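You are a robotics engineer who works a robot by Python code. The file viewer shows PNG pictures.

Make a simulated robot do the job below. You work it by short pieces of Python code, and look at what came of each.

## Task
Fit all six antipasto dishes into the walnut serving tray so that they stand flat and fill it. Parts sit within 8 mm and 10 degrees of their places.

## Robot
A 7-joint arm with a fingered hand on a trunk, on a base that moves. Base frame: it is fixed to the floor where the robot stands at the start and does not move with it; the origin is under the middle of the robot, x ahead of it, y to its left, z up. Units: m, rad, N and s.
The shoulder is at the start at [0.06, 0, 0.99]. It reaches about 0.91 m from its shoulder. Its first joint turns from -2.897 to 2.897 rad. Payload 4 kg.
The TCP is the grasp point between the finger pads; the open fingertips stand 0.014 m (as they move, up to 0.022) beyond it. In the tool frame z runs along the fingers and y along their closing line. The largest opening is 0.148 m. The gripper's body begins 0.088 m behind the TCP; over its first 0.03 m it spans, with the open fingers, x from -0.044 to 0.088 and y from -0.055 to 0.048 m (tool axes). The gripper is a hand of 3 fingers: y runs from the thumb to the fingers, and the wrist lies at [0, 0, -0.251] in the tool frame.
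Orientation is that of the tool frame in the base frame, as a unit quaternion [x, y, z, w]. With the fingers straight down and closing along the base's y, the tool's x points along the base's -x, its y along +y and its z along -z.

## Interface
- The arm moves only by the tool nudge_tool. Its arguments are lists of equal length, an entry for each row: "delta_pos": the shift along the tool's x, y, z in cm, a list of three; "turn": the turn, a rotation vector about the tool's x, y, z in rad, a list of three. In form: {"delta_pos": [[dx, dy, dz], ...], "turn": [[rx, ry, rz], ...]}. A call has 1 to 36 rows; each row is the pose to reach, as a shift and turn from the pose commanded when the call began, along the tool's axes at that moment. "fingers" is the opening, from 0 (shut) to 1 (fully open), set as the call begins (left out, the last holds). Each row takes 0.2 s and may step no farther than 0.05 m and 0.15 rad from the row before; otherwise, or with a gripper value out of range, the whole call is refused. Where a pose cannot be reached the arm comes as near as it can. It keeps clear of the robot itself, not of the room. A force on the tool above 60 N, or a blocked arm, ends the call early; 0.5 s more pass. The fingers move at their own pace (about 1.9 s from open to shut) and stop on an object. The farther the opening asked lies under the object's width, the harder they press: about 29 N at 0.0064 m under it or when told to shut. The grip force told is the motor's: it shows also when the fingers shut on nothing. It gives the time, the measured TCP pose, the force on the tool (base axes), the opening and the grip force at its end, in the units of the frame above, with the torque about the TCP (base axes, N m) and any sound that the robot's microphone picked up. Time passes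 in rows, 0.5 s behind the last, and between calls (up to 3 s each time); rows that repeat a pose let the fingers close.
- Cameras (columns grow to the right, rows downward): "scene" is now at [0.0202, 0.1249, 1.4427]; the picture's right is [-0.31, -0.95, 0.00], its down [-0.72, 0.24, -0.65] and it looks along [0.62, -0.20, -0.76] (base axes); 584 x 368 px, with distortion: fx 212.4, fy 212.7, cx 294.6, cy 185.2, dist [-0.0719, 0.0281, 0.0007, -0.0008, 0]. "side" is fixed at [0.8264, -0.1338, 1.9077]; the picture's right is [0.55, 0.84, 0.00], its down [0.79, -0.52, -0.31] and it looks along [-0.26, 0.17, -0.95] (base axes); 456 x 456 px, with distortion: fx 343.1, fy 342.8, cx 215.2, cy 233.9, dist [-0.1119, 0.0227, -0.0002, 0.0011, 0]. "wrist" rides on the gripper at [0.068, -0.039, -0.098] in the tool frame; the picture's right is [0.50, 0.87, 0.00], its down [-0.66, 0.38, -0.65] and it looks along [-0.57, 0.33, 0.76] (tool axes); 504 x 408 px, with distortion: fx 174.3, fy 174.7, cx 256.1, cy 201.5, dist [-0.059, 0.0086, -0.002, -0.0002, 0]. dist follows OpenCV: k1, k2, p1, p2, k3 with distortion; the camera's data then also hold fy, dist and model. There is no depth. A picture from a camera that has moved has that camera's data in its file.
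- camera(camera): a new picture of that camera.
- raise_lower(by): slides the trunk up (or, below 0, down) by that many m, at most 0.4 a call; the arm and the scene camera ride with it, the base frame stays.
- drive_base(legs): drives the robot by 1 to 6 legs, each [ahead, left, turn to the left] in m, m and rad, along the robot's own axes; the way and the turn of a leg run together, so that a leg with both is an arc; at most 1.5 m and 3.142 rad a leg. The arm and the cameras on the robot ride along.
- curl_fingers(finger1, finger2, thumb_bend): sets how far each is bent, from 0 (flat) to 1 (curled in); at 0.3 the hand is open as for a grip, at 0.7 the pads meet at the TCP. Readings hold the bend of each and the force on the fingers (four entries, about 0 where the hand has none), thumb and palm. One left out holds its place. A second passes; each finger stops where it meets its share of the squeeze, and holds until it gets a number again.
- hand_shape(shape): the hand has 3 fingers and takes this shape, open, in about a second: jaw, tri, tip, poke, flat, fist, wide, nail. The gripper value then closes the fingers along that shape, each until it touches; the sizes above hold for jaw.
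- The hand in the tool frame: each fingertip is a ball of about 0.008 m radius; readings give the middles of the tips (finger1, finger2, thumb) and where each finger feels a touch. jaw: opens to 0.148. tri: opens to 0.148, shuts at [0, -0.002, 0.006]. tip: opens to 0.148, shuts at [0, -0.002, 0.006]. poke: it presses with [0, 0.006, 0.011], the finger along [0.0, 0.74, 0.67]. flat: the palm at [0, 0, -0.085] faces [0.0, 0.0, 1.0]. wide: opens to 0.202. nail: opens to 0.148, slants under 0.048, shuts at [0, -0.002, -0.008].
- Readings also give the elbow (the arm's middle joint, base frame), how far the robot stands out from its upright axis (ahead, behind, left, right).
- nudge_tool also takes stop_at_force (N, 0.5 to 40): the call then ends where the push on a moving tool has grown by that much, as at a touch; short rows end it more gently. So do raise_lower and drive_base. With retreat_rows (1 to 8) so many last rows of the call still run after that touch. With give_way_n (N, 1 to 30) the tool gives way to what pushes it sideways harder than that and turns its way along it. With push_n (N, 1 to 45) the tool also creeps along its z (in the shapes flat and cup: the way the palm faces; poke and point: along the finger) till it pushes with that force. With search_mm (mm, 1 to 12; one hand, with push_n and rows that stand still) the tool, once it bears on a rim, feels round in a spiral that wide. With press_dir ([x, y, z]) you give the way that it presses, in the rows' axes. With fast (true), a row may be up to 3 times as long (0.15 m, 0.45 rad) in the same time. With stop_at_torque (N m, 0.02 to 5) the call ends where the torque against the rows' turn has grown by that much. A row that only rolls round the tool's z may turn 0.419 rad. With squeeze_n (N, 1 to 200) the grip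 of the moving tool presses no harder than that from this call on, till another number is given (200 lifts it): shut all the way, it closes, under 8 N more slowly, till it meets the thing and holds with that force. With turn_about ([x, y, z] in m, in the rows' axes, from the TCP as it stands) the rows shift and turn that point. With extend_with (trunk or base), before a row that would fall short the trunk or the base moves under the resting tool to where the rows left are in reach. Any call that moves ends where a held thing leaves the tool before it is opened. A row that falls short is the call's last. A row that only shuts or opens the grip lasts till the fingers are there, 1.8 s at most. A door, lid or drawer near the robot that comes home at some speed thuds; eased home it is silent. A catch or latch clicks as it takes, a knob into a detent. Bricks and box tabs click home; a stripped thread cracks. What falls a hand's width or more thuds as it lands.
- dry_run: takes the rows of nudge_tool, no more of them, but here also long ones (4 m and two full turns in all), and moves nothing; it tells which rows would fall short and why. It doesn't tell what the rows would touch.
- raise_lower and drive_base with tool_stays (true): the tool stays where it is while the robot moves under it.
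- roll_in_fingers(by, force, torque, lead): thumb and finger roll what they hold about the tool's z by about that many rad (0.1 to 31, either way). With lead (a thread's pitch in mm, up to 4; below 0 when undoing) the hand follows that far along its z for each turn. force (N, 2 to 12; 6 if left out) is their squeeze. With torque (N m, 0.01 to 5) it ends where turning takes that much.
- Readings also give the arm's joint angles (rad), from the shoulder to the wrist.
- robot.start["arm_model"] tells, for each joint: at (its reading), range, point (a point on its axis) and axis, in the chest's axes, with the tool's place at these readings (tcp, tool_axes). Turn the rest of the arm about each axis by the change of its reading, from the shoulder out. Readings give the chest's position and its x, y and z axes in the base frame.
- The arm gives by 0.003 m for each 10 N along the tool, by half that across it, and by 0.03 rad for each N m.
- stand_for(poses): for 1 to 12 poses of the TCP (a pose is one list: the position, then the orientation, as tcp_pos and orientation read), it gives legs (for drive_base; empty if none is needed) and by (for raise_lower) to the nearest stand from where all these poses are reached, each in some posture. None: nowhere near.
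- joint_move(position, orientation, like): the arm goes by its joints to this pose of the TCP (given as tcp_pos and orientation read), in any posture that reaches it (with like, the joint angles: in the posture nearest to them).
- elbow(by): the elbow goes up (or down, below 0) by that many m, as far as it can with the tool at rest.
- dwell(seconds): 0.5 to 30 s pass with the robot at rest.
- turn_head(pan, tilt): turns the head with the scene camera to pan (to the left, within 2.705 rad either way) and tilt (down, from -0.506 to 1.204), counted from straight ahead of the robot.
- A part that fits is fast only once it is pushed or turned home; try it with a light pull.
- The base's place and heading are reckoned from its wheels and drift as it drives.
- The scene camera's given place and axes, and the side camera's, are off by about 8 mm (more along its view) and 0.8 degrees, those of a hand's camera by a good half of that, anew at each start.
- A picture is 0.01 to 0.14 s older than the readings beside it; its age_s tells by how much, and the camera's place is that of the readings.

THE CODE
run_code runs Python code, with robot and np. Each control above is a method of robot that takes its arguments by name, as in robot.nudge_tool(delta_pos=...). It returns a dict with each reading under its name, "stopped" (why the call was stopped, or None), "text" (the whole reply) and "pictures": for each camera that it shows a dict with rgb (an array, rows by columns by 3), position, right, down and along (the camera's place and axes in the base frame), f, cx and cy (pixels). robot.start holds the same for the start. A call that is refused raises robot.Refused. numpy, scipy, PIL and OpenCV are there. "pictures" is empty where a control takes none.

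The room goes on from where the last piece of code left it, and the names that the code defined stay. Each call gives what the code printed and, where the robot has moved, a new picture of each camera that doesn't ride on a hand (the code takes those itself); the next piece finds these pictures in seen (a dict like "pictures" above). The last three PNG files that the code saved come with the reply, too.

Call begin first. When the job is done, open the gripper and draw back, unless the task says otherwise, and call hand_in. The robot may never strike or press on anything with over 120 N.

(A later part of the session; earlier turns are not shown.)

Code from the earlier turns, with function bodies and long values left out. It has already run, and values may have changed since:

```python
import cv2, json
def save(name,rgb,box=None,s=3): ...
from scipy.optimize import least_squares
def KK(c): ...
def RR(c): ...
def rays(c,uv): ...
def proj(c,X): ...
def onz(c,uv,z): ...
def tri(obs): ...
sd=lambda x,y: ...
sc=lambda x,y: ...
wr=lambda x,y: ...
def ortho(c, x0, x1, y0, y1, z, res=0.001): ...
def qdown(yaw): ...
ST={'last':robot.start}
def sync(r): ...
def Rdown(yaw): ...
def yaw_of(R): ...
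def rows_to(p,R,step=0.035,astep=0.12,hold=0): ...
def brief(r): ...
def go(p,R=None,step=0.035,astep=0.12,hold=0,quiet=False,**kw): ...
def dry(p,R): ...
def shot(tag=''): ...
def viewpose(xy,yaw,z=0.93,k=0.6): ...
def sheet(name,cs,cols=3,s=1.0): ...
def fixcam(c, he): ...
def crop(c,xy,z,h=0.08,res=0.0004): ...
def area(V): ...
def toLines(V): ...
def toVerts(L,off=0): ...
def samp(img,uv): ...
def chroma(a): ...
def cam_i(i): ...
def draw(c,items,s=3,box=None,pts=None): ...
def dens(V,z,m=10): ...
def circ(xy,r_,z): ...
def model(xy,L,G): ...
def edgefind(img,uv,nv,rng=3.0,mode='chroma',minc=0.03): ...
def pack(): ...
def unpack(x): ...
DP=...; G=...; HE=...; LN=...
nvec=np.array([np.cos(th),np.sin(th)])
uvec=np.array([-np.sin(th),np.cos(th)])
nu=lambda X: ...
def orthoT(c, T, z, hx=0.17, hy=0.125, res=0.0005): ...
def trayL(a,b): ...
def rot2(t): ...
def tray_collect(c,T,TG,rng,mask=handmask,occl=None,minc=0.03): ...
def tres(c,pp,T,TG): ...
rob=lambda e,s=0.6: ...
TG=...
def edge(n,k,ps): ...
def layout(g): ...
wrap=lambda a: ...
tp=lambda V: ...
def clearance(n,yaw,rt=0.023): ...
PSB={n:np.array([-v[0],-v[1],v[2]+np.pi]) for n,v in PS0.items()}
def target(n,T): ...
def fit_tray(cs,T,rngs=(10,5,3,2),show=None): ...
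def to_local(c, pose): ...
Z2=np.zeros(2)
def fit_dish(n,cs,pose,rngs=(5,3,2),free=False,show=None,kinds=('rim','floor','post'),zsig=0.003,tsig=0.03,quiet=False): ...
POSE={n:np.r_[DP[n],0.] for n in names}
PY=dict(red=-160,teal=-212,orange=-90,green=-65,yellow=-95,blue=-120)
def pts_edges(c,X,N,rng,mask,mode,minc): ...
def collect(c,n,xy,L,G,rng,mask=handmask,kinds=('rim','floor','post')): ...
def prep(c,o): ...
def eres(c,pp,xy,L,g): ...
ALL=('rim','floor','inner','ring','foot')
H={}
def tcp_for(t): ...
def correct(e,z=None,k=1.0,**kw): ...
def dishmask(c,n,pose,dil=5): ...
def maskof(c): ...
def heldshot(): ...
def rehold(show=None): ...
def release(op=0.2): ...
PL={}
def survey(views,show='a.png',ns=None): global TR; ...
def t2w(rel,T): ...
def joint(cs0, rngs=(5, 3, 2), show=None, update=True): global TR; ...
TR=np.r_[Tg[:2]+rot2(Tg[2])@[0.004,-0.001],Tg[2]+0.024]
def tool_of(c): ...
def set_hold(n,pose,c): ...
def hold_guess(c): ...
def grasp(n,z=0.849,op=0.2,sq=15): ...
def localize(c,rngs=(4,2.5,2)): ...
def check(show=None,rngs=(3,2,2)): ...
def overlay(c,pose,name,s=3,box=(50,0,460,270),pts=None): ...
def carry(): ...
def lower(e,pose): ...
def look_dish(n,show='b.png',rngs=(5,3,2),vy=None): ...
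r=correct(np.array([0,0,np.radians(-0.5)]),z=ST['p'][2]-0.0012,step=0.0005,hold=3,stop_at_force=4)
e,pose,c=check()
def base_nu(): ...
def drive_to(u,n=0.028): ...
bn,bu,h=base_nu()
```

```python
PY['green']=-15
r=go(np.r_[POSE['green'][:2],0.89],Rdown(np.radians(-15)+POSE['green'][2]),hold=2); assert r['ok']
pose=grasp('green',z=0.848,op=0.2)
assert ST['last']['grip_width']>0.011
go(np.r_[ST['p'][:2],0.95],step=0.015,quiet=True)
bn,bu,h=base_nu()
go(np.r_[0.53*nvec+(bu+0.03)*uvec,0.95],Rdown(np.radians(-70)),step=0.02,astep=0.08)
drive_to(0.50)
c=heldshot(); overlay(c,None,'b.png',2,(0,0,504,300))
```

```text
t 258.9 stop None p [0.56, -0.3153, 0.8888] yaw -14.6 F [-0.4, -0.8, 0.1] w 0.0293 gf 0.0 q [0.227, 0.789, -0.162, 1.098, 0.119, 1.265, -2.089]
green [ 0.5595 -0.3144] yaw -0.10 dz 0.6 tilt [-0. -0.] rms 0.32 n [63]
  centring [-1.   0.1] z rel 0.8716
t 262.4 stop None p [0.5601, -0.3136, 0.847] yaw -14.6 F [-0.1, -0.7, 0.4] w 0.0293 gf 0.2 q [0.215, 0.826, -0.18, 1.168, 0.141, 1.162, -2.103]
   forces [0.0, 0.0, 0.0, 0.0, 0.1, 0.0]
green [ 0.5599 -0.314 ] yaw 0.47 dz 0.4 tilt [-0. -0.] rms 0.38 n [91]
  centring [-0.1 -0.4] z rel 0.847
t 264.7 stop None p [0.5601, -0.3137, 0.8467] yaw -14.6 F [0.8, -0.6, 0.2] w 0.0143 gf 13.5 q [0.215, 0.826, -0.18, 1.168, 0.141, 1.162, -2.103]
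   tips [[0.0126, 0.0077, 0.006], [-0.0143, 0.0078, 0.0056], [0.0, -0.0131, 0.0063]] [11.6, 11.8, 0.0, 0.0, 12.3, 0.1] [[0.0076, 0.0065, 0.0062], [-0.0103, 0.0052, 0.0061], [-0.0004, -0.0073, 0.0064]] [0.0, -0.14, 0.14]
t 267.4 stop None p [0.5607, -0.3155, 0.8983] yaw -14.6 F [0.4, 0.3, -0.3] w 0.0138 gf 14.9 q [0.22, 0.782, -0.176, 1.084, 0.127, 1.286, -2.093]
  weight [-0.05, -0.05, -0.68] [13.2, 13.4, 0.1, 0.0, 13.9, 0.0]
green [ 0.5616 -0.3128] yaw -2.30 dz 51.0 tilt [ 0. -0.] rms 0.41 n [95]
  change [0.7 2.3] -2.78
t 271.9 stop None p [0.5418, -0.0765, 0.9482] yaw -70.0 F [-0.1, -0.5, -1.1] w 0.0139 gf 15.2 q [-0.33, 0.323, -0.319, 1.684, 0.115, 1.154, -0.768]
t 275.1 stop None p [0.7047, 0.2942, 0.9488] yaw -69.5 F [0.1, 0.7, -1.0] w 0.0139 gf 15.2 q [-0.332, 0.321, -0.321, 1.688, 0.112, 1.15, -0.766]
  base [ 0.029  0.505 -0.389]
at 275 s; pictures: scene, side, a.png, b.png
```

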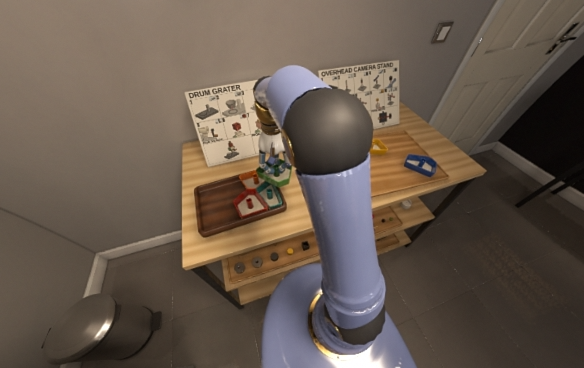

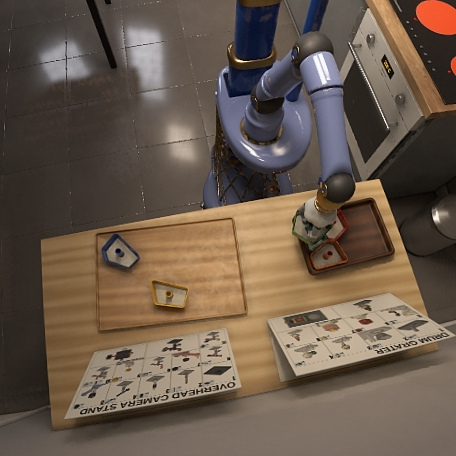

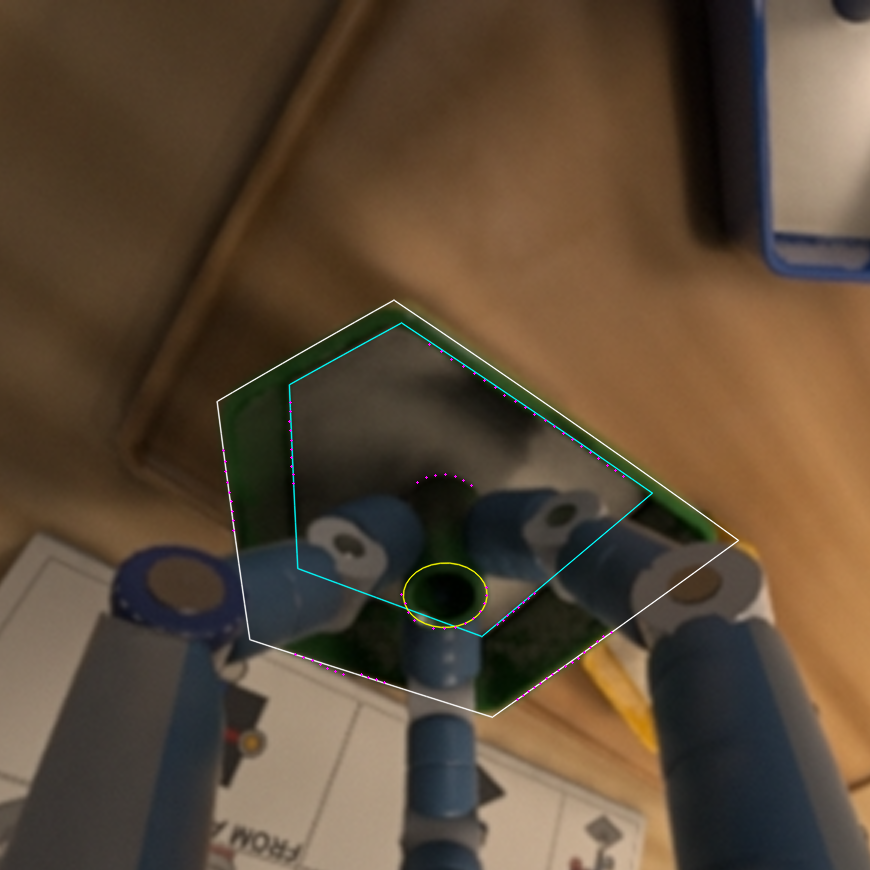

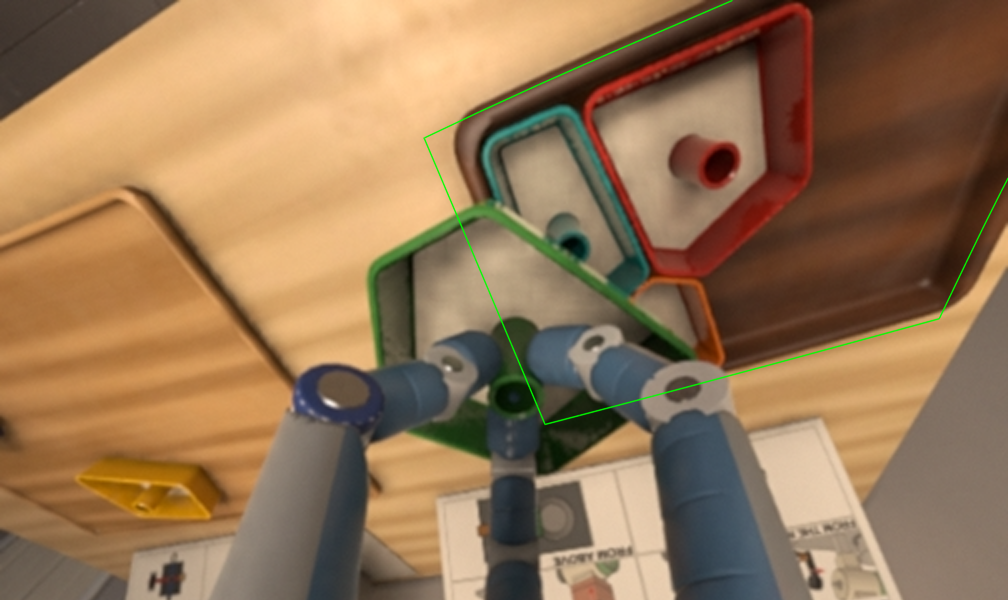

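```python
def coarse(c,T,span=0.03,step=0.003):
    # score: dark just inside the tray's outer edge, bright just outside
    cc=fixcam(c,HE); g=cv2.GaussianBlur(np.asarray(c['rgb'],float)[...,1],(0,0),1.0); g=np.log(g+10); mk=maskof(c)
    Vi=dens(toVerts(trayL(TG['a']-0.005,TG['b']-0.005)),0,30)[:,:2]; Vo=dens(toVerts(trayL(TG['a']+0.005,TG['b']+0.005)),0,30)[:,:2]; best=[]
    for dx in np.arange(-span,span+1e-6,step):
      for dy in np.arange(-span,span+1e-6,step):
        o=T[:2]+[dx,dy]; A=np.c_[Vi@rot2(T[2]).T+o,np.full(len(Vi),TG['z']-0.002)];B=np.c_[Vo@rot2(T[2]).T+o,np.full(len(Vi),TG['z']-0.002)]
        a=proj(cc,A);b=proj(cc,B); pc=(A-cc['position'])@RR(cc).T
        ok=(pc[:,2]>0.04)&(np.minimum(a,b)>=1).all(1)&(np.maximum(a,b)[:,0]<502)&(np.maximum(a,b)[:,1]<406)
        a=a[ok].astype(int);b=b[ok].astype(int); ok=(mk[a[:,1],a[:,0]]==0)&(mk[b[:,1],b[:,0]]==0)
        best.append(((g[b[ok,1],b[ok,0]]-g[a[ok,1],a[ok,0]]).sum()/max(ok.sum(),20),dx,dy))
    s_,dx,dy=max(best); print('  coarse',round(s_,2),round(dx,3),round(dy,3)); return T+[dx,dy,0]
def relocate(views):
    global TR
    cs=[]
    for xy,y,z in views:
        p=np.r_[TR[:2]+rot2(TR[2])@np.array(xy),z]; R=Rdown(np.radians(y)); t=dry(p,R); assert t.startswith('every row'),t
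        r=go(p,R,step=0.02,astep=0.08,hold=3,quiet=True); assert r['ok']; cs.append(heldshot())
        if len(cs)==1: TR=coarse(cs[0],TR)
    TR=fit_tray(cs,TR,rngs=(5,3,2)); joint(cs,rngs=(3,2),show='a.png')
relocate([((0.03,0.07),-65,0.96),((0.08,0.05),-110,0.96)])
carry(); rehold(); e,pose,c=check('c.png')
```

```text
coarse 0.72 -0.0 0.012
tray [0.7789 0.4216] -109.24 rms 0.17 pts/edge [51, 33, 20, 24] pc 0.0004
tray [0.7792 0.4218] -109.09 rms 0.17 edge pts [50, 30, 20, 24]
   red off mm [0.7 0.4] deg 0.5 pts 138
   teal off mm [0.1 0.4] deg -0.8 pts 73
   orange off mm [ 0.9 -0.3] deg 1.2 pts 34
t 284.9 stop None p [0.8249, 0.4279, 0.9017] yaw -100.1 F [0.2, 1.2, -1.1] w 0.0137 gf 15.2 q [-0.588, 0.654, -0.337, 1.319, 0.222, 1.196, 0.021]
green [0.8264 0.4248] yaw -88.81 dz 54.7 tilt [0. 0.] rms 0.41 n [77]
  change [ 0.1 -0.8] -1.26
  err(tray axes) mm [-0.2 -1. ] deg 1.21 | vs hold [0.  0.1] 0.03 dz 54.5 | loc pts 188 rms 0.37 [ 1.2 -0.7 -0.2]
at 285 s; pictures: scene, side, a.png, c.png
```

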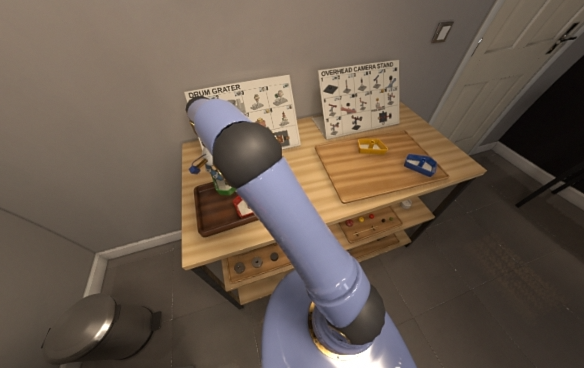

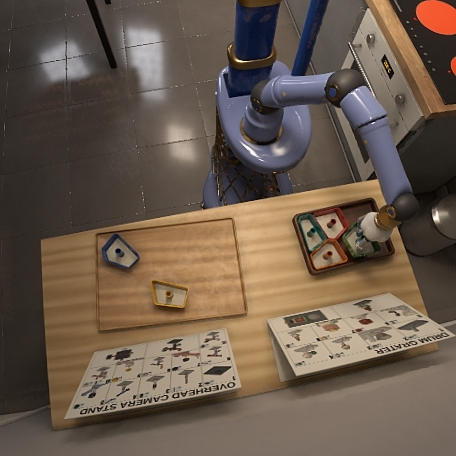

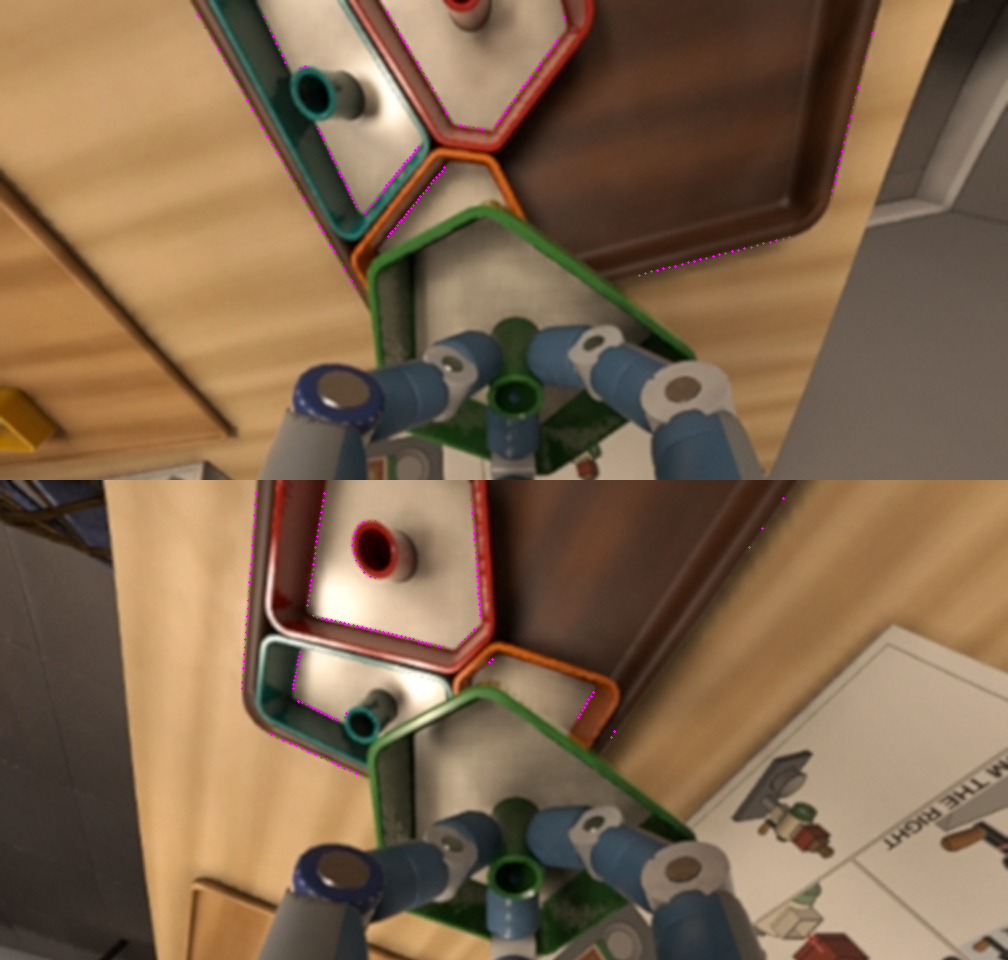

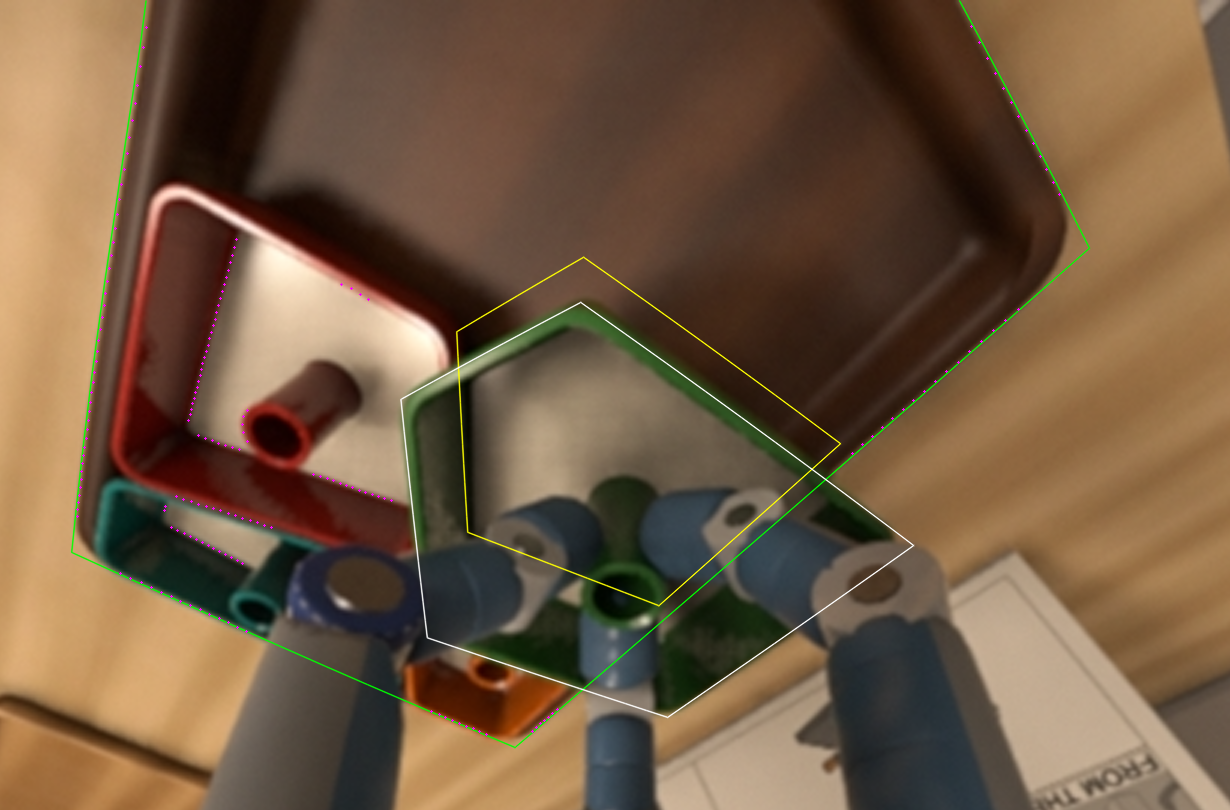

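```python
pf=fit_dish('green',[c],pose,kinds=ALL,rngs=(3,2,2),free=True,tsig=0.001,zsig=0.004)
pf2=fit_dish('green',[c],pose,kinds=ALL,rngs=(3,2,2),free=True,tsig=0.03,zsig=0.004,show='b.png')
print(pose,H,ST['last']['fingertips'],ST['last']['touch'])
```

```text
green [0.8271 0.4282] yaw -89.55 dz 56.5 tilt [0. 0.] rms 0.39 n [76]
green [0.8269 0.4267] yaw -89.20 dz 55.8 tilt [0.7 0.6] rms 0.31 n [102]
[ 0.8274  0.426  -1.5497  0.0545  0.      0.    ] {'n': 'green', 'xy': array([0.001 , 0.0022]), 'yaw': np.float64(0.19400346709178162), 'dz': np.float64(-0.8469879586250425), 'zg': 0.8467} [[0.0129, 0.0077, 0.0049], [-0.0142, 0.0085, 0.0048], [0.0, -0.0131, 0.0063]] [[0.0075, 0.0051, 0.0046], [-0.0103, 0.005, 0.0047], [-0.0001, -0.008, 0.0068]]
at 285 s; pictures: b.png
```

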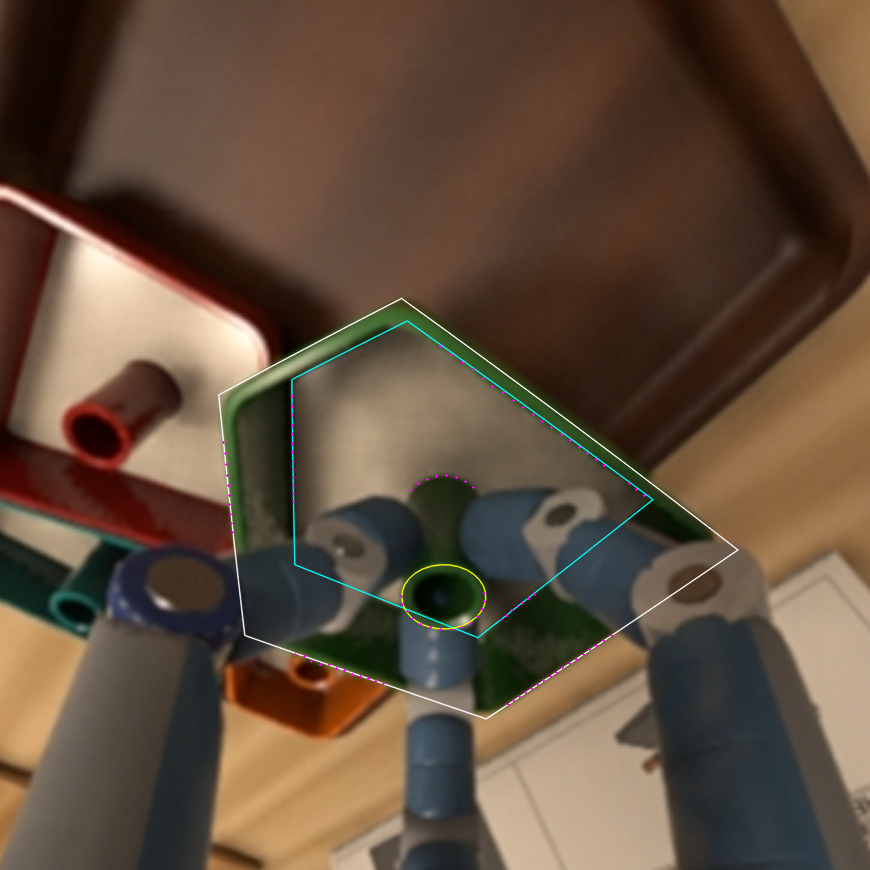

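```python
H['dz']+=0.0012; rehold(); e,pose,c=check(); lower(e,pose)
```

```text
green [0.8262 0.426 ] yaw -89.37 dz 55.9 tilt [0. 0.] rms 0.41 n [80]
  change [-0.2  1.2] -0.56
  err(tray axes) mm [ 0.8 -0.5] deg 1.84 | vs hold [0. 0.] -0.04 dz 55.7 | loc pts 186 rms 0.36 [ 1.2 -0.7 -0.3]
  F [-0.36, 0.06, -0.89] None
  err(tray axes) mm [-0.  -0.4] deg 0.08 | vs hold [ 0.2 -0.4] 0.26 dz 19.4 | loc pts 179 rms 0.36 [ 1.2 -0.3 -0.1]
  F [0.26, -0.18, -0.87] None
  err(tray axes) mm [0.5 0.8] deg 0.29 | vs hold [-0.6  0.5] 0.08 dz 6.0 | loc pts 166 rms 0.34 [ 0.2  0.3 -0.3]
!! short/stopped 0.0055 0.006 time: 292.3
tcp_pos: [0.8246, 0.4259, 0.8474]
orientation: [0.757, 0.653, 0.002, 0.001]
force: [-1.2, 0.2, -0.2]
moment: [-0.02, 0.02, 0.04]
grip_width: 0.0155
gripper_force: 14.9
shape: tri
bend: [0.67, 0.66, 0.66]
finger forces: [13.8, 13.9, 0.0, 0.1, 13.8, 0.0]
fingertips: [[0.0129, 0.0077, 0.0049], [-0.0142, 0.0085, 0.0048], [-0.0005, -0.0128, 0.0052]]
touch: [[0.0095, 0.0051, 0.0054], [-0.009
t 292.8 stop None p [0.8246, 0.4259, 0.8474] yaw -98.4 F [0.8, 0.5, -0.6] w 0.0155 gf 15.2 q [-0.572, 0.716, -0.309, 1.389, 0.232, 1.068, -0.017]
  F [-0.37, 0.62, -1.05] [-0.01, 0.0, 0.0] z at pick 0.8467
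  err(tray axes) mm [-0.4 -0.6] deg -0.73 | vs hold [-0.1 -0.5] 1.13 dz 0.8 | loc pts 172 rms 0.34 [ 0.2 -0.4 -0.3]
at 293 s; pictures: scene, side, a.png
```

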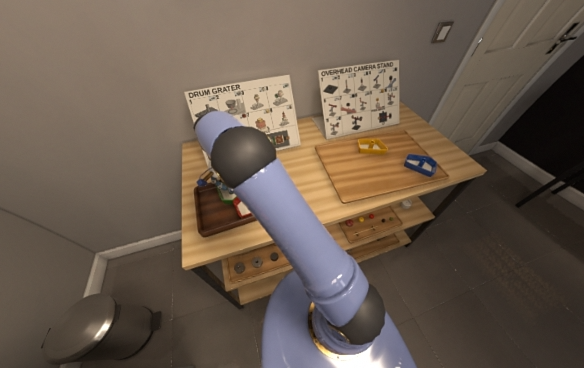

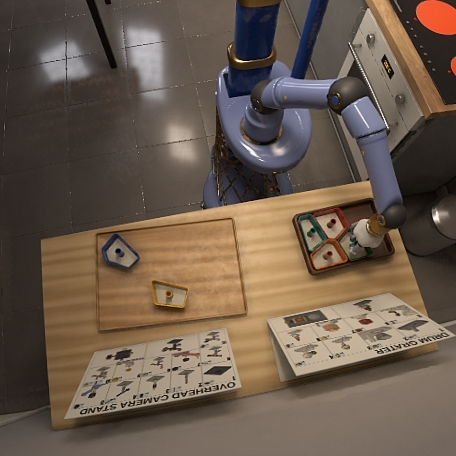

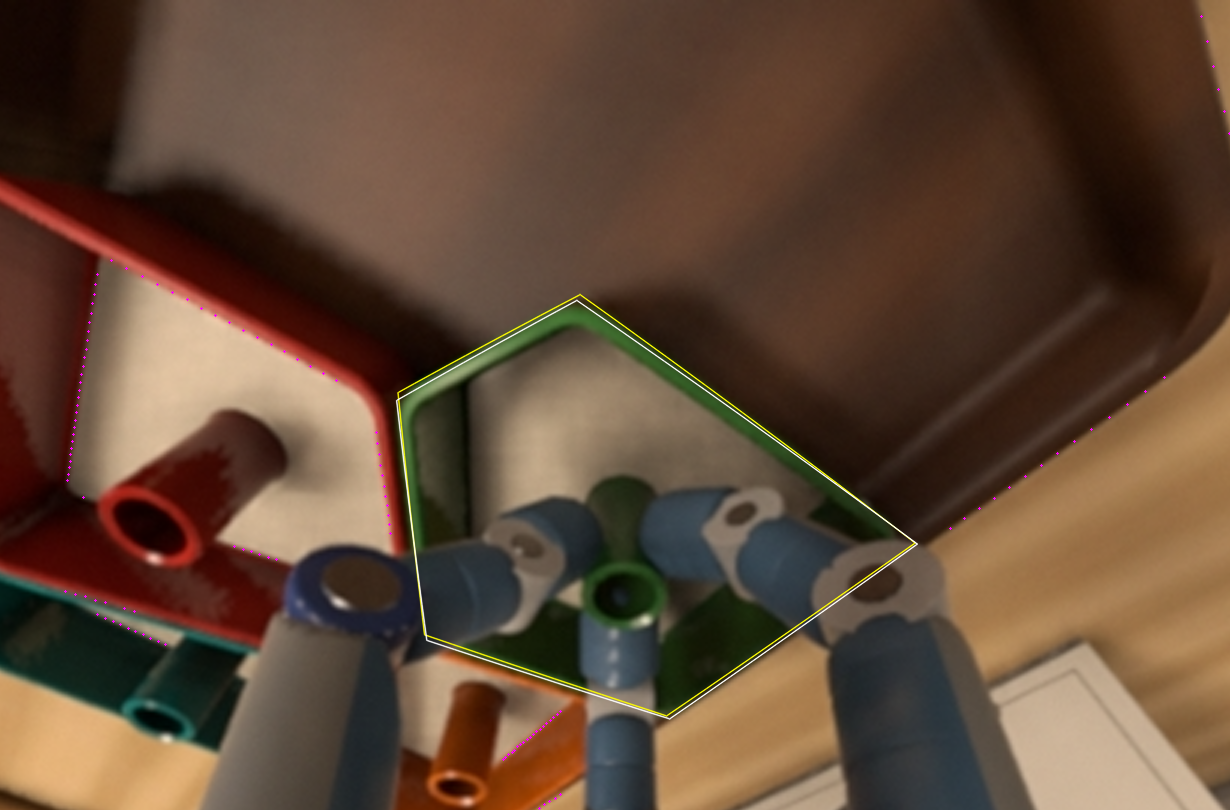

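```python
def seat():
    for k in range(4):
        r=go(ST['p']-[0,0,0.001],step=0.0005,hold=4,stop_at_force=5,quiet=True)
        f=robot.dwell(seconds=0.5).get('mean force'); print('  seat',r['tcp_pos'],f)
        if f[2]>0.3: return True
    return False
ok=seat(); e,pose,c=check()
assert ok and pose[3]<0.0015
release(0.2); PL['green']=PSB['green'].copy()
cs=survey([((-0.01,0.04),-70,0.95),((0.0,0.02),-150,0.95)])
```

```text
seat [0.8248, 0.426, 0.847] [-0.29, -0.02, 2.1]
  err(tray axes) mm [ 0.1 -0.4] deg -0.54 | vs hold [-0.3 -0. ] 0.92 dz 0.4 | loc pts 169 rms 0.32 [ 0.2 -0.5 -0.2]
  rel 0.0298 [0.1, 0.0, 0.0, 0.0, 0.0, 0.1] [-0.02, -0.09, 0.78]
tray [0.7785 0.4216] -109.11 rms 0.38 edge pts [60, 48, 29, 63]
   red off mm [1.1 0.3] deg 0.4 pts 131
   teal off mm [-3.  -1.2] deg 0.2 pts 80
   orange off mm [-2.6 -2. ] deg 1.0 pts 72
   green off mm [0.6 0.6] deg 0.6 pts 225
at 305 s; pictures: scene, side, a.png
```

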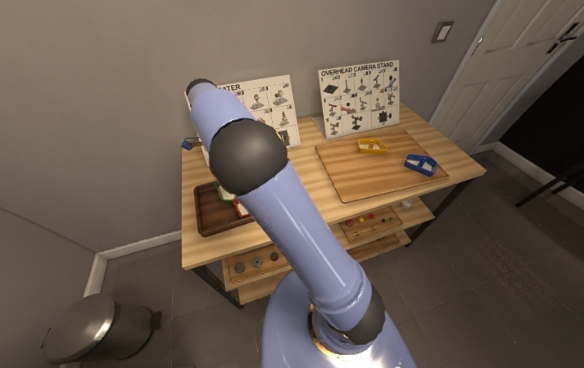

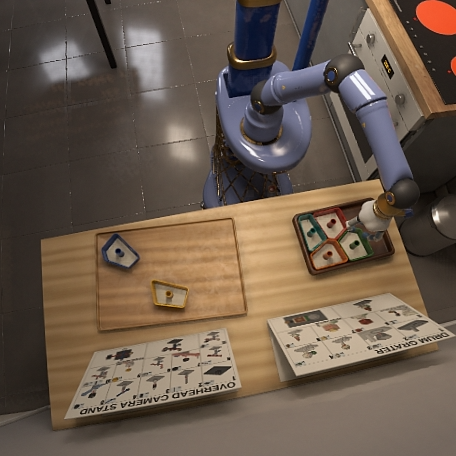

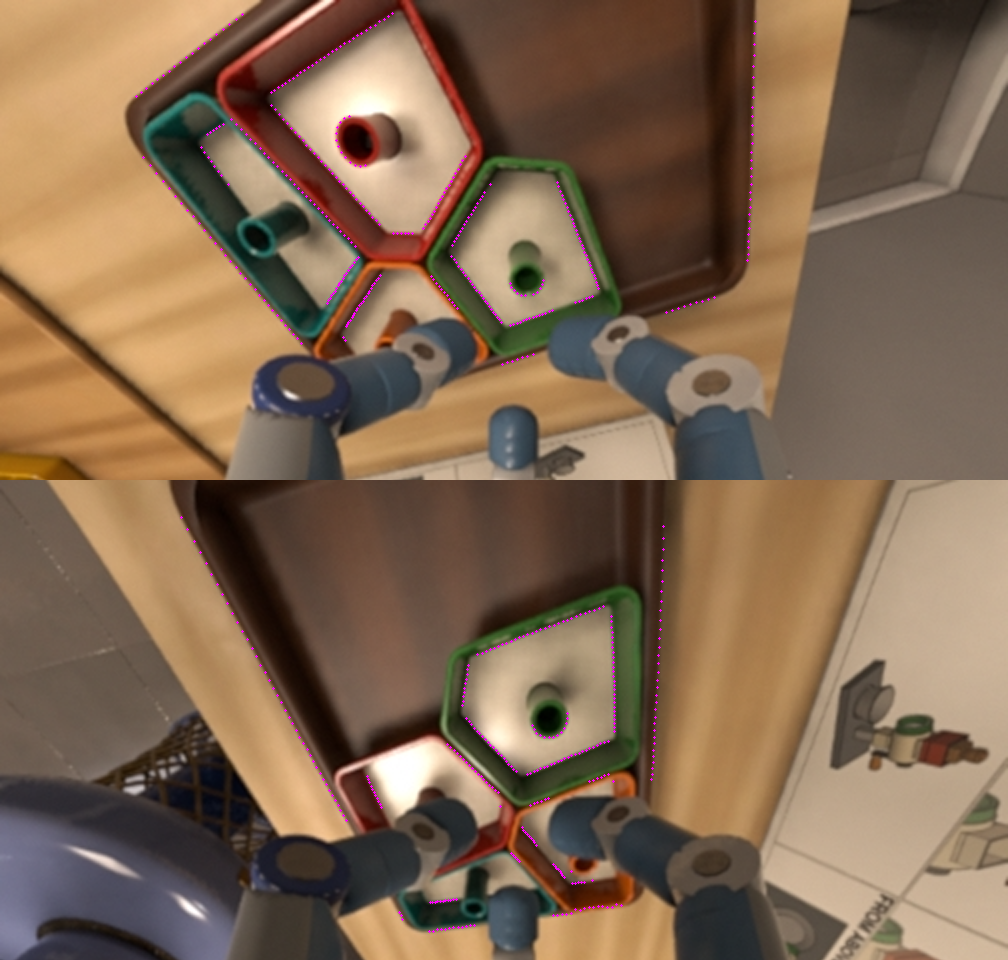

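```python
PL['teal']=PSB['teal']+[0,0.0004,-0.012]; PL['orange']=PSB['orange']+[0.0008,0,0.02]
cs=survey([((0.11,0.02),-140,0.95),((0.09,0.05),-70,0.95)])
```

```text
tray [0.7784 0.4219] -109.16 rms 0.24 edge pts [47, 74, 17, 35]
   red off mm [0.4 0.5] deg 0.6 pts 162
   teal off mm [-0.3  0.5] deg -0.7 pts 140
   orange off mm [0.4 0.1] deg 1.1 pts 173
   green off mm [-0.   0.7] deg 0.7 pts 130
at 309 s; pictures: scene, side, a.png
```

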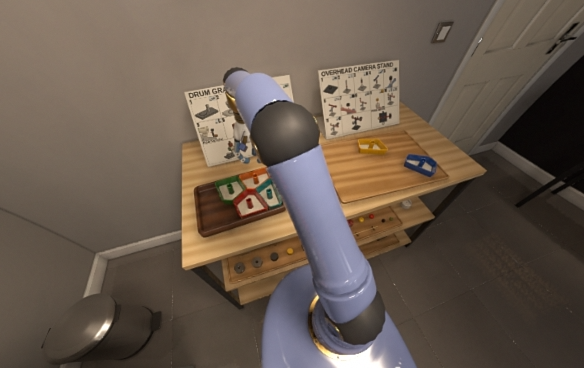

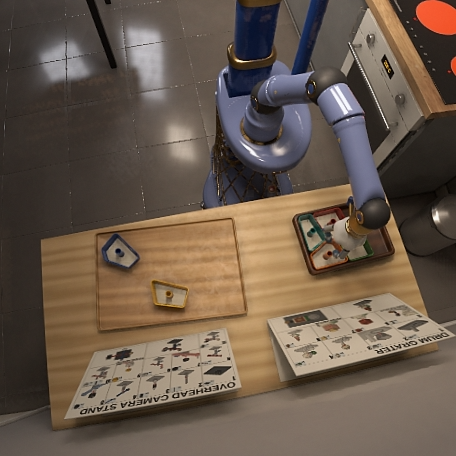

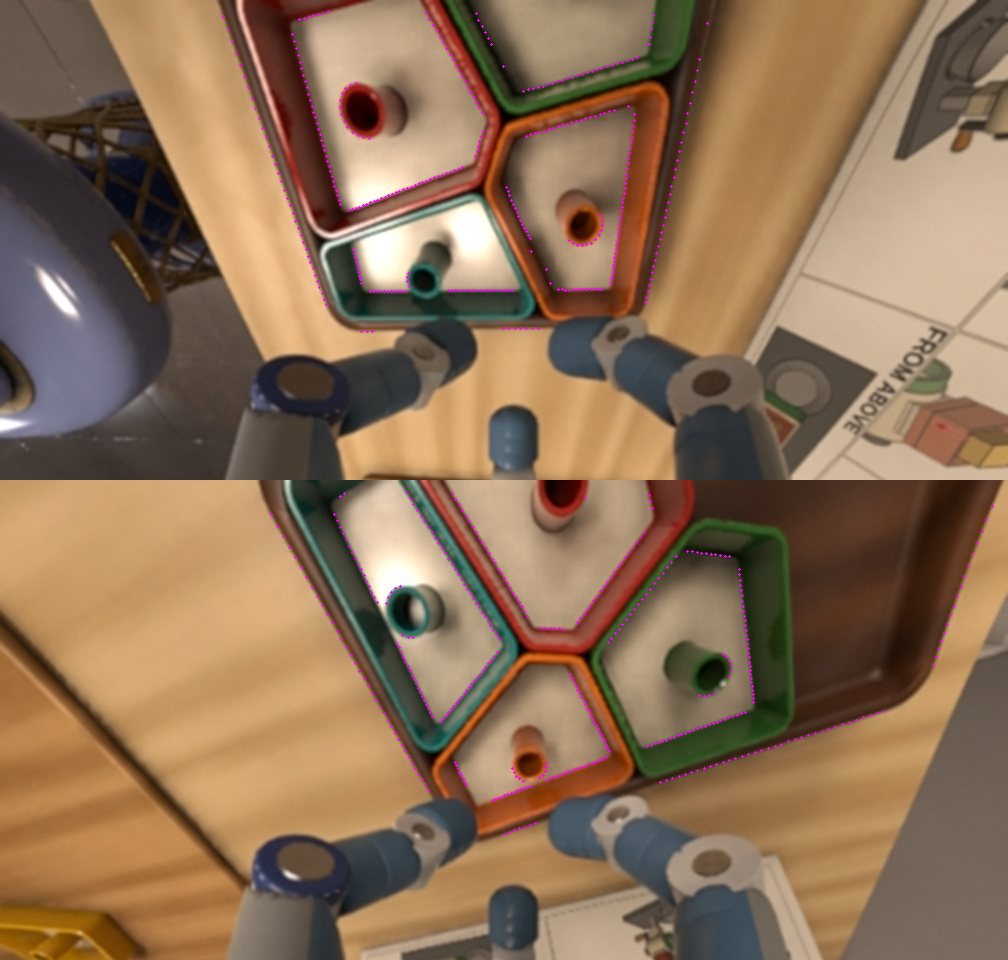

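```python
bn,bu,h=base_nu()
go(np.r_[0.52*nvec+(bu)*uvec,0.96],Rdown(np.radians(-130)))
drive_to(0.22)
def coarse_dish(n,c,pose,span=0.03,step=0.002):
    cc=fixcam(c,HE); im=cv2.GaussianBlur(np.asarray(c['rgb'],np.float32),(0,0),1.0); f=(im[...,2]+4)/(im.sum(-1)+12) if n in('yellow',) else (im[...,0]+4)/(im.sum(-1)+12)
    R=rot2(pose[2]); Vi=dens(toVerts(LN[n],-G['ins']-0.003),G['zf'],12); Vo=dens(toVerts(LN[n],-0.003),G['zr']-0.004,12); best=[]
    for dx in np.arange(-span,span+1e-6,step):
      for dy in np.arange(-span,span+1e-6,step):
        o=pose[:2]+[dx,dy]; v=[]
        for V in (Vi,Vo):
            uv=np.clip(proj(cc,np.c_[V[:,:2]@R.T+o,V[:,2]]),0,[503,407]).astype(int); v.append(f[uv[:,1],uv[:,0]].mean())
        best.append((v[0]-v[1],dx,dy))
    s_,dx,dy=max(best); print('  coarse',round(float(s_),3),round(dx,3),round(dy,3)); return pose+[dx,dy,0]
def look_dish(n,show='b.png',vy=None):
    y=np.radians(PY[n])
    p,R=viewpose(POSE[n][:2],y if vy is None else np.radians(vy),0.93,0.6); t=dry(p,R); assert t.startswith('every row'),t
    r=go(p,R,hold=3,quiet=True); assert r['ok']; c1=shot(n)
    POSE[n]=fit_dish(n,[c1],coarse_dish(n,c1,POSE[n][:3]),rngs=(3,2,2))[:3]
    R=Rdown(y+POSE[n][2]); t=dry(np.r_[POSE[n][:2],0.89],R); assert t.startswith('every row'),t
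    r=go(np.r_[POSE[n][:2],0.89],R,hold=3); assert r['ok']; c2=shot(n)
    POSE[n]=fit_dish(n,[c1,c2],POSE[n][:3],show=show,rngs=(3,2),kinds=('rim','floor','post','inner'))[:3]
PY['yellow']=-50
POSE['yellow']=np.r_[DP['yellow']+[0.012,0.005],0.01]
look_dish('yellow',vy=-170)
```

```text
t 311.2 stop None p [0.6744, 0.2671, 0.9606] yaw -129.9 F [-0.8, -1.0, 0.4] w 0.03 gf 0.0 q [-0.415, 0.269, -0.503, 1.745, 0.138, 1.162, 0.18]
t 313.4 stop None p [0.5618, 0.0003, 0.9603] yaw -129.7 F [0.2, -0.3, 0.4] w 0.03 gf 0.0 q [-0.415, 0.272, -0.503, 1.742, 0.138, 1.164, 0.178]
  base [ 0.027  0.217 -0.39 ]
  coarse 0.134 0.008 0.004
yellow [ 0.6367 -0.1706] yaw 0.89 dz -0.0 tilt [-0.  0.] rms 0.25 n [227]
t 319.8 stop None p [0.6374, -0.17, 0.8889] yaw -49.2 F [0.7, 0.1, -0.8] w 0.03 gf 0.1 q [0.152, 0.764, -0.152, 1.134, 0.112, 1.25, -1.398]
yellow [ 0.6369 -0.1704] yaw 0.97 dz -0.0 tilt [-0.  0.] rms 0.26 n [227, 91]
at 320 s; pictures: scene, side, b.png
```

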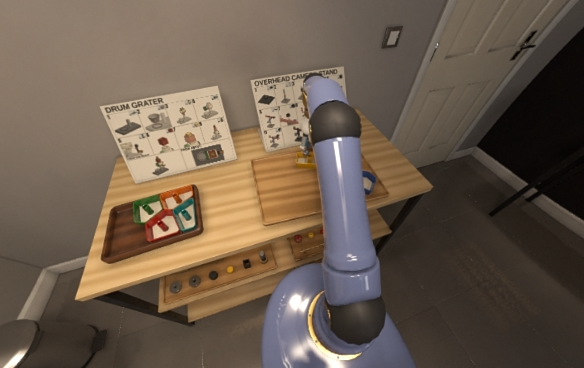

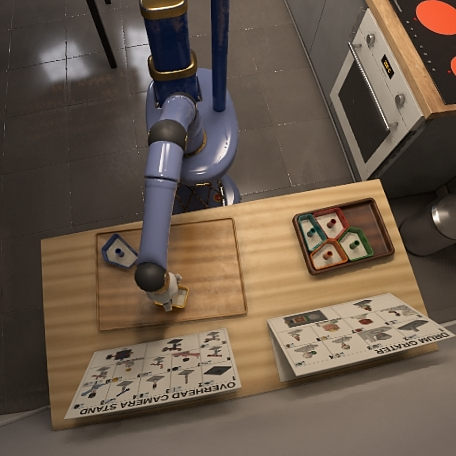

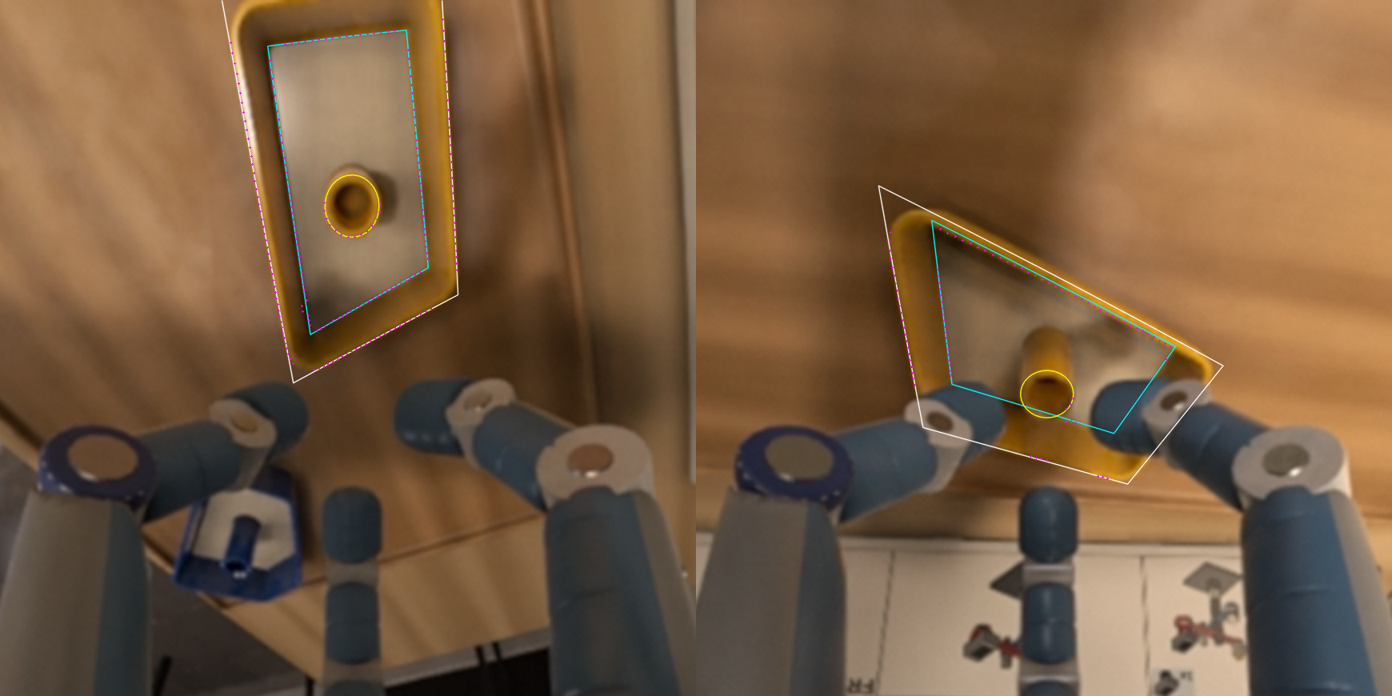

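```python
pose=grasp('yellow',z=0.8495,op=0.185)
assert ST['last']['grip_width']>0.011
go(np.r_[ST['p'][:2],0.95],step=0.015,quiet=True)
bn,bu,h=base_nu()
go(np.r_[0.53*nvec+(bu+0.03)*uvec,0.95],Rdown(np.radians(-70)),step=0.02,astep=0.08)
drive_to(0.55)
def joint_T(cs0,rngs=(3,2)):
    # refine the tray pose only, with the placed dishes' floors as extra marks
    global TR
    cs=[fixcam(c,HE) for c in cs0]; x=np.r_[TR,np.zeros(6*len(cs))]
    for rng in rngs:
        T=x[:3]; pcs=x[3:].reshape(-1,6); td=[];dd=[];vis=[]
        for j,c in enumerate(cs):
            cc=fixcam(c,pcs[j]); mk=maskof(c); o=tray_collect(cc,T,TG,rng,mk); pts=list(o)
            if o: td.append((j,prep(cc,o)))
            for n in PL:
                lc=to_local(cc,t2w(PL[n],T)); o=collect(lc,n,Z2,LN[n],G,rng,mk,('floor','post')); pts+=o
                if o: dd.append((j,n,prep(lc,o)))
            vis.append(pts)
        def res(x):
            T=x[:3]; pcs=x[3:].reshape(-1,6); cc=[fixcam(c,p) for c,p in zip(cs,pcs)]
            e=[rob(tres(cc[j],pp,T,TG)) for j,pp in td]+[rob(eres(to_local(cc[j],t2w(PL[n],T)),pp,Z2,LN[n],G)) for j,n,pp in dd]
            return np.r_[np.concatenate(e)/0.8,(pcs/np.r_[[.0008]*3,[.0015]*3]).ravel()]
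        s=least_squares(res,x,x_scale=0.001,max_nfev=20); x=s.x
    TR=x[:3].copy(); print('tray',TR[:2],'%.2f'%np.degrees(TR[2]),'rms %.2f'%np.sqrt(np.mean(s.fun**2)),len(s.fun))
    save('b.png',np.vstack([draw(fixcam(c,p),[],2,(0,0,504,240),[q[2:4] for q in o]) for c,p,o in zip(cs,x[3:].reshape(-1,6),vis)]),None,1)
def relocate(views):
    global TR
    cs=[]
    for xy,y,z in views:
        p=np.r_[TR[:2]+rot2(TR[2])@np.array(xy),z]; R=Rdown(np.radians(y)); t=dry(p,R); assert t.startswith('every row'),t
        r=go(p,R,step=0.02,astep=0.08,hold=3,quiet=True); assert r['ok']; cs.append(heldshot())
        if len(cs)==1: TR=coarse(cs[0],TR)
    TR=fit_tray(cs,TR,rngs=(5,3,2)); joint_T(cs)
def localize(c,rngs=(4,2.5,2)):
    c0=fixcam(c,HE); pc=np.zeros(6); mk=maskof(c)
    for rng in rngs:
        cc=fixcam(c0,pc); o=tray_collect(cc,TR,TG,rng,mk); pts=list(o); td=prep(cc,o) if o else None; dd=[]
        for n in PL:
            lc=to_local(cc,t2w(PL[n],TR)); o=collect(lc,n,Z2,LN[n],G,min(rng,3),mk,('floor','post')); pts+=o
            if o: dd.append((n,prep(lc,o)))
        def res(pc):
            cc=fixcam(c0,pc); e=[np.zeros(0)]+([rob(tres(cc,td,TR,TG),0.6)] if td is not None else [])+[rob(eres(to_local(cc,t2w(PL[n],TR)),pp,Z2,LN[n],G),0.6) for n,pp in dd]
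            return np.r_[np.concatenate(e)/1.0,pc/np.r_[[.001]*3,[.002]*3]]
        s=least_squares(res,pc,x_scale=0.001,max_nfev=20); pc=s.x
    return pc,pts,np.sqrt(np.mean(s.fun**2))
relocate([((0.01,0.07),-65,0.96),((0.03,0.05),-105,0.96)])
carry(); rehold(); e,pose,c=check('c.png')
pf2=fit_dish('yellow',[c],pose,kinds=ALL,rngs=(3,2,2),free=True,tsig=0.03,zsig=0.004); print(pose,H)
```

```text
yellow [ 0.6365 -0.1704] yaw 1.33 dz -0.4 tilt [ 0.1 -0. ] rms 0.37 n [100]
  centring [-1.3 -0.8] z rel 0.8719
t 323.1 stop None p [0.6371, -0.1704, 0.8487] yaw -49.2 F [-1.4, -0.3, 0.1] w 0.0282 gf 0.1 q [0.152, 0.801, -0.143, 1.199, 0.113, 1.148, -1.398]
   forces [0.0, 0.0, 0.0, 0.1, 0.1, 0.0]
yellow [ 0.6359 -0.1695] yaw 1.04 dz 0.7 tilt [0.1 0. ] rms 0.41 n [96]
  centring [-0.8 -0.4] z rel 0.8487
t 325.7 stop None p [0.6371, -0.1705, 0.8484] yaw -49.2 F [0.2, -0.1, 0.0] w 0.017 gf 10.5 q [0.152, 0.801, -0.143, 1.199, 0.113, 1.148, -1.398]
   tips [[0.0139, 0.0072, 0.006], [-0.0133, 0.0077, 0.005], [-0.0005, -0.0161, 0.0044]] [8.9, 8.7, 0.0, 0.0, 8.9, 0.0] [[0.0076, 0.0038, 0.0051], [-0.0073, 0.0048, 0.0046], [-0.0017, -0.0105, 0.0047]] [-0.11, 0.0, 0.13]
t 328.4 stop None p [0.636, -0.1698, 0.8987] yaw -49.2 F [0.8, -0.3, -0.9] w 0.0169 gf 14.8 q [0.157, 0.752, -0.141, 1.126, 0.103, 1.271, -1.391]
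  weight [0.09, -0.28, -0.79] [12.4, 12.8, 0.1, 0.0, 13.3, 0.0]
yellow [ 0.6358 -0.1717] yaw 3.56 dz 52.5 tilt [ 0. -0.] rms 0.41 n [98]
  change [ 0.2 -0.4] 2.45
t 332.4 stop None p [0.5862, 0.0264, 0.9512] yaw -69.9 F [0.4, -0.1, 0.3] w 0.0172 gf 15.1 q [-0.218, 0.291, -0.183, 1.71, 0.061, 1.145, -0.724]
t 335.0 stop None p [0.7152, 0.3452, 0.9506] yaw -69.1 F [0.2, -0.1, -0.4] w 0.0172 gf 14.9 q [-0.216, 0.293, -0.183, 1.71, 0.063, 1.147, -0.726]
  base [ 0.03   0.552 -0.376]
  coarse 0.7 -0.0 0.006
tray [0.7769 0.4291] -108.47 rms 0.21 pts/edge [63, 55, 22, 34] pc 0.0005
tray [0.7768 0.429 ] -108.37 rms 0.27 573
t 343.8 stop None p [0.8449, 0.5168, 0.8991] yaw -114.5 F [0.1, -0.6, -1.2] w 0.018 gf 15.5 q [-0.606, 0.675, -0.264, 1.279, 0.176, 1.21, 0.387]
yellow [0.842  0.5173] yaw -58.62 dz 49.5 tilt [-0.  0.] rms 0.50 n [90]
  change [-0.8  0.3] 3.16
  err(tray axes) mm [1.7 1.7] deg -3.42 | vs hold [-0. -0.] -0.00 dz 50.1 | loc pts 116 rms 0.27 [ 1.  -0.2 -1.1]
yellow [0.8444 0.5185] yaw -59.37 dz 51.3 tilt [-1.5  1.4] rms 0.48 n [94]
[ 0.8431  0.5184 -1.0213  0.0501 -0.      0.    ] {'n': 'yellow', 'xy': array([ 0.0003, -0.0019]), 'yaw': np.float64(0.975451709198871), 'dz': np.float64(-0.8486311085997994), 'zg': 0.8484}
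at 344 s; pictures: scene, side, a.png, b.png, c.png
```

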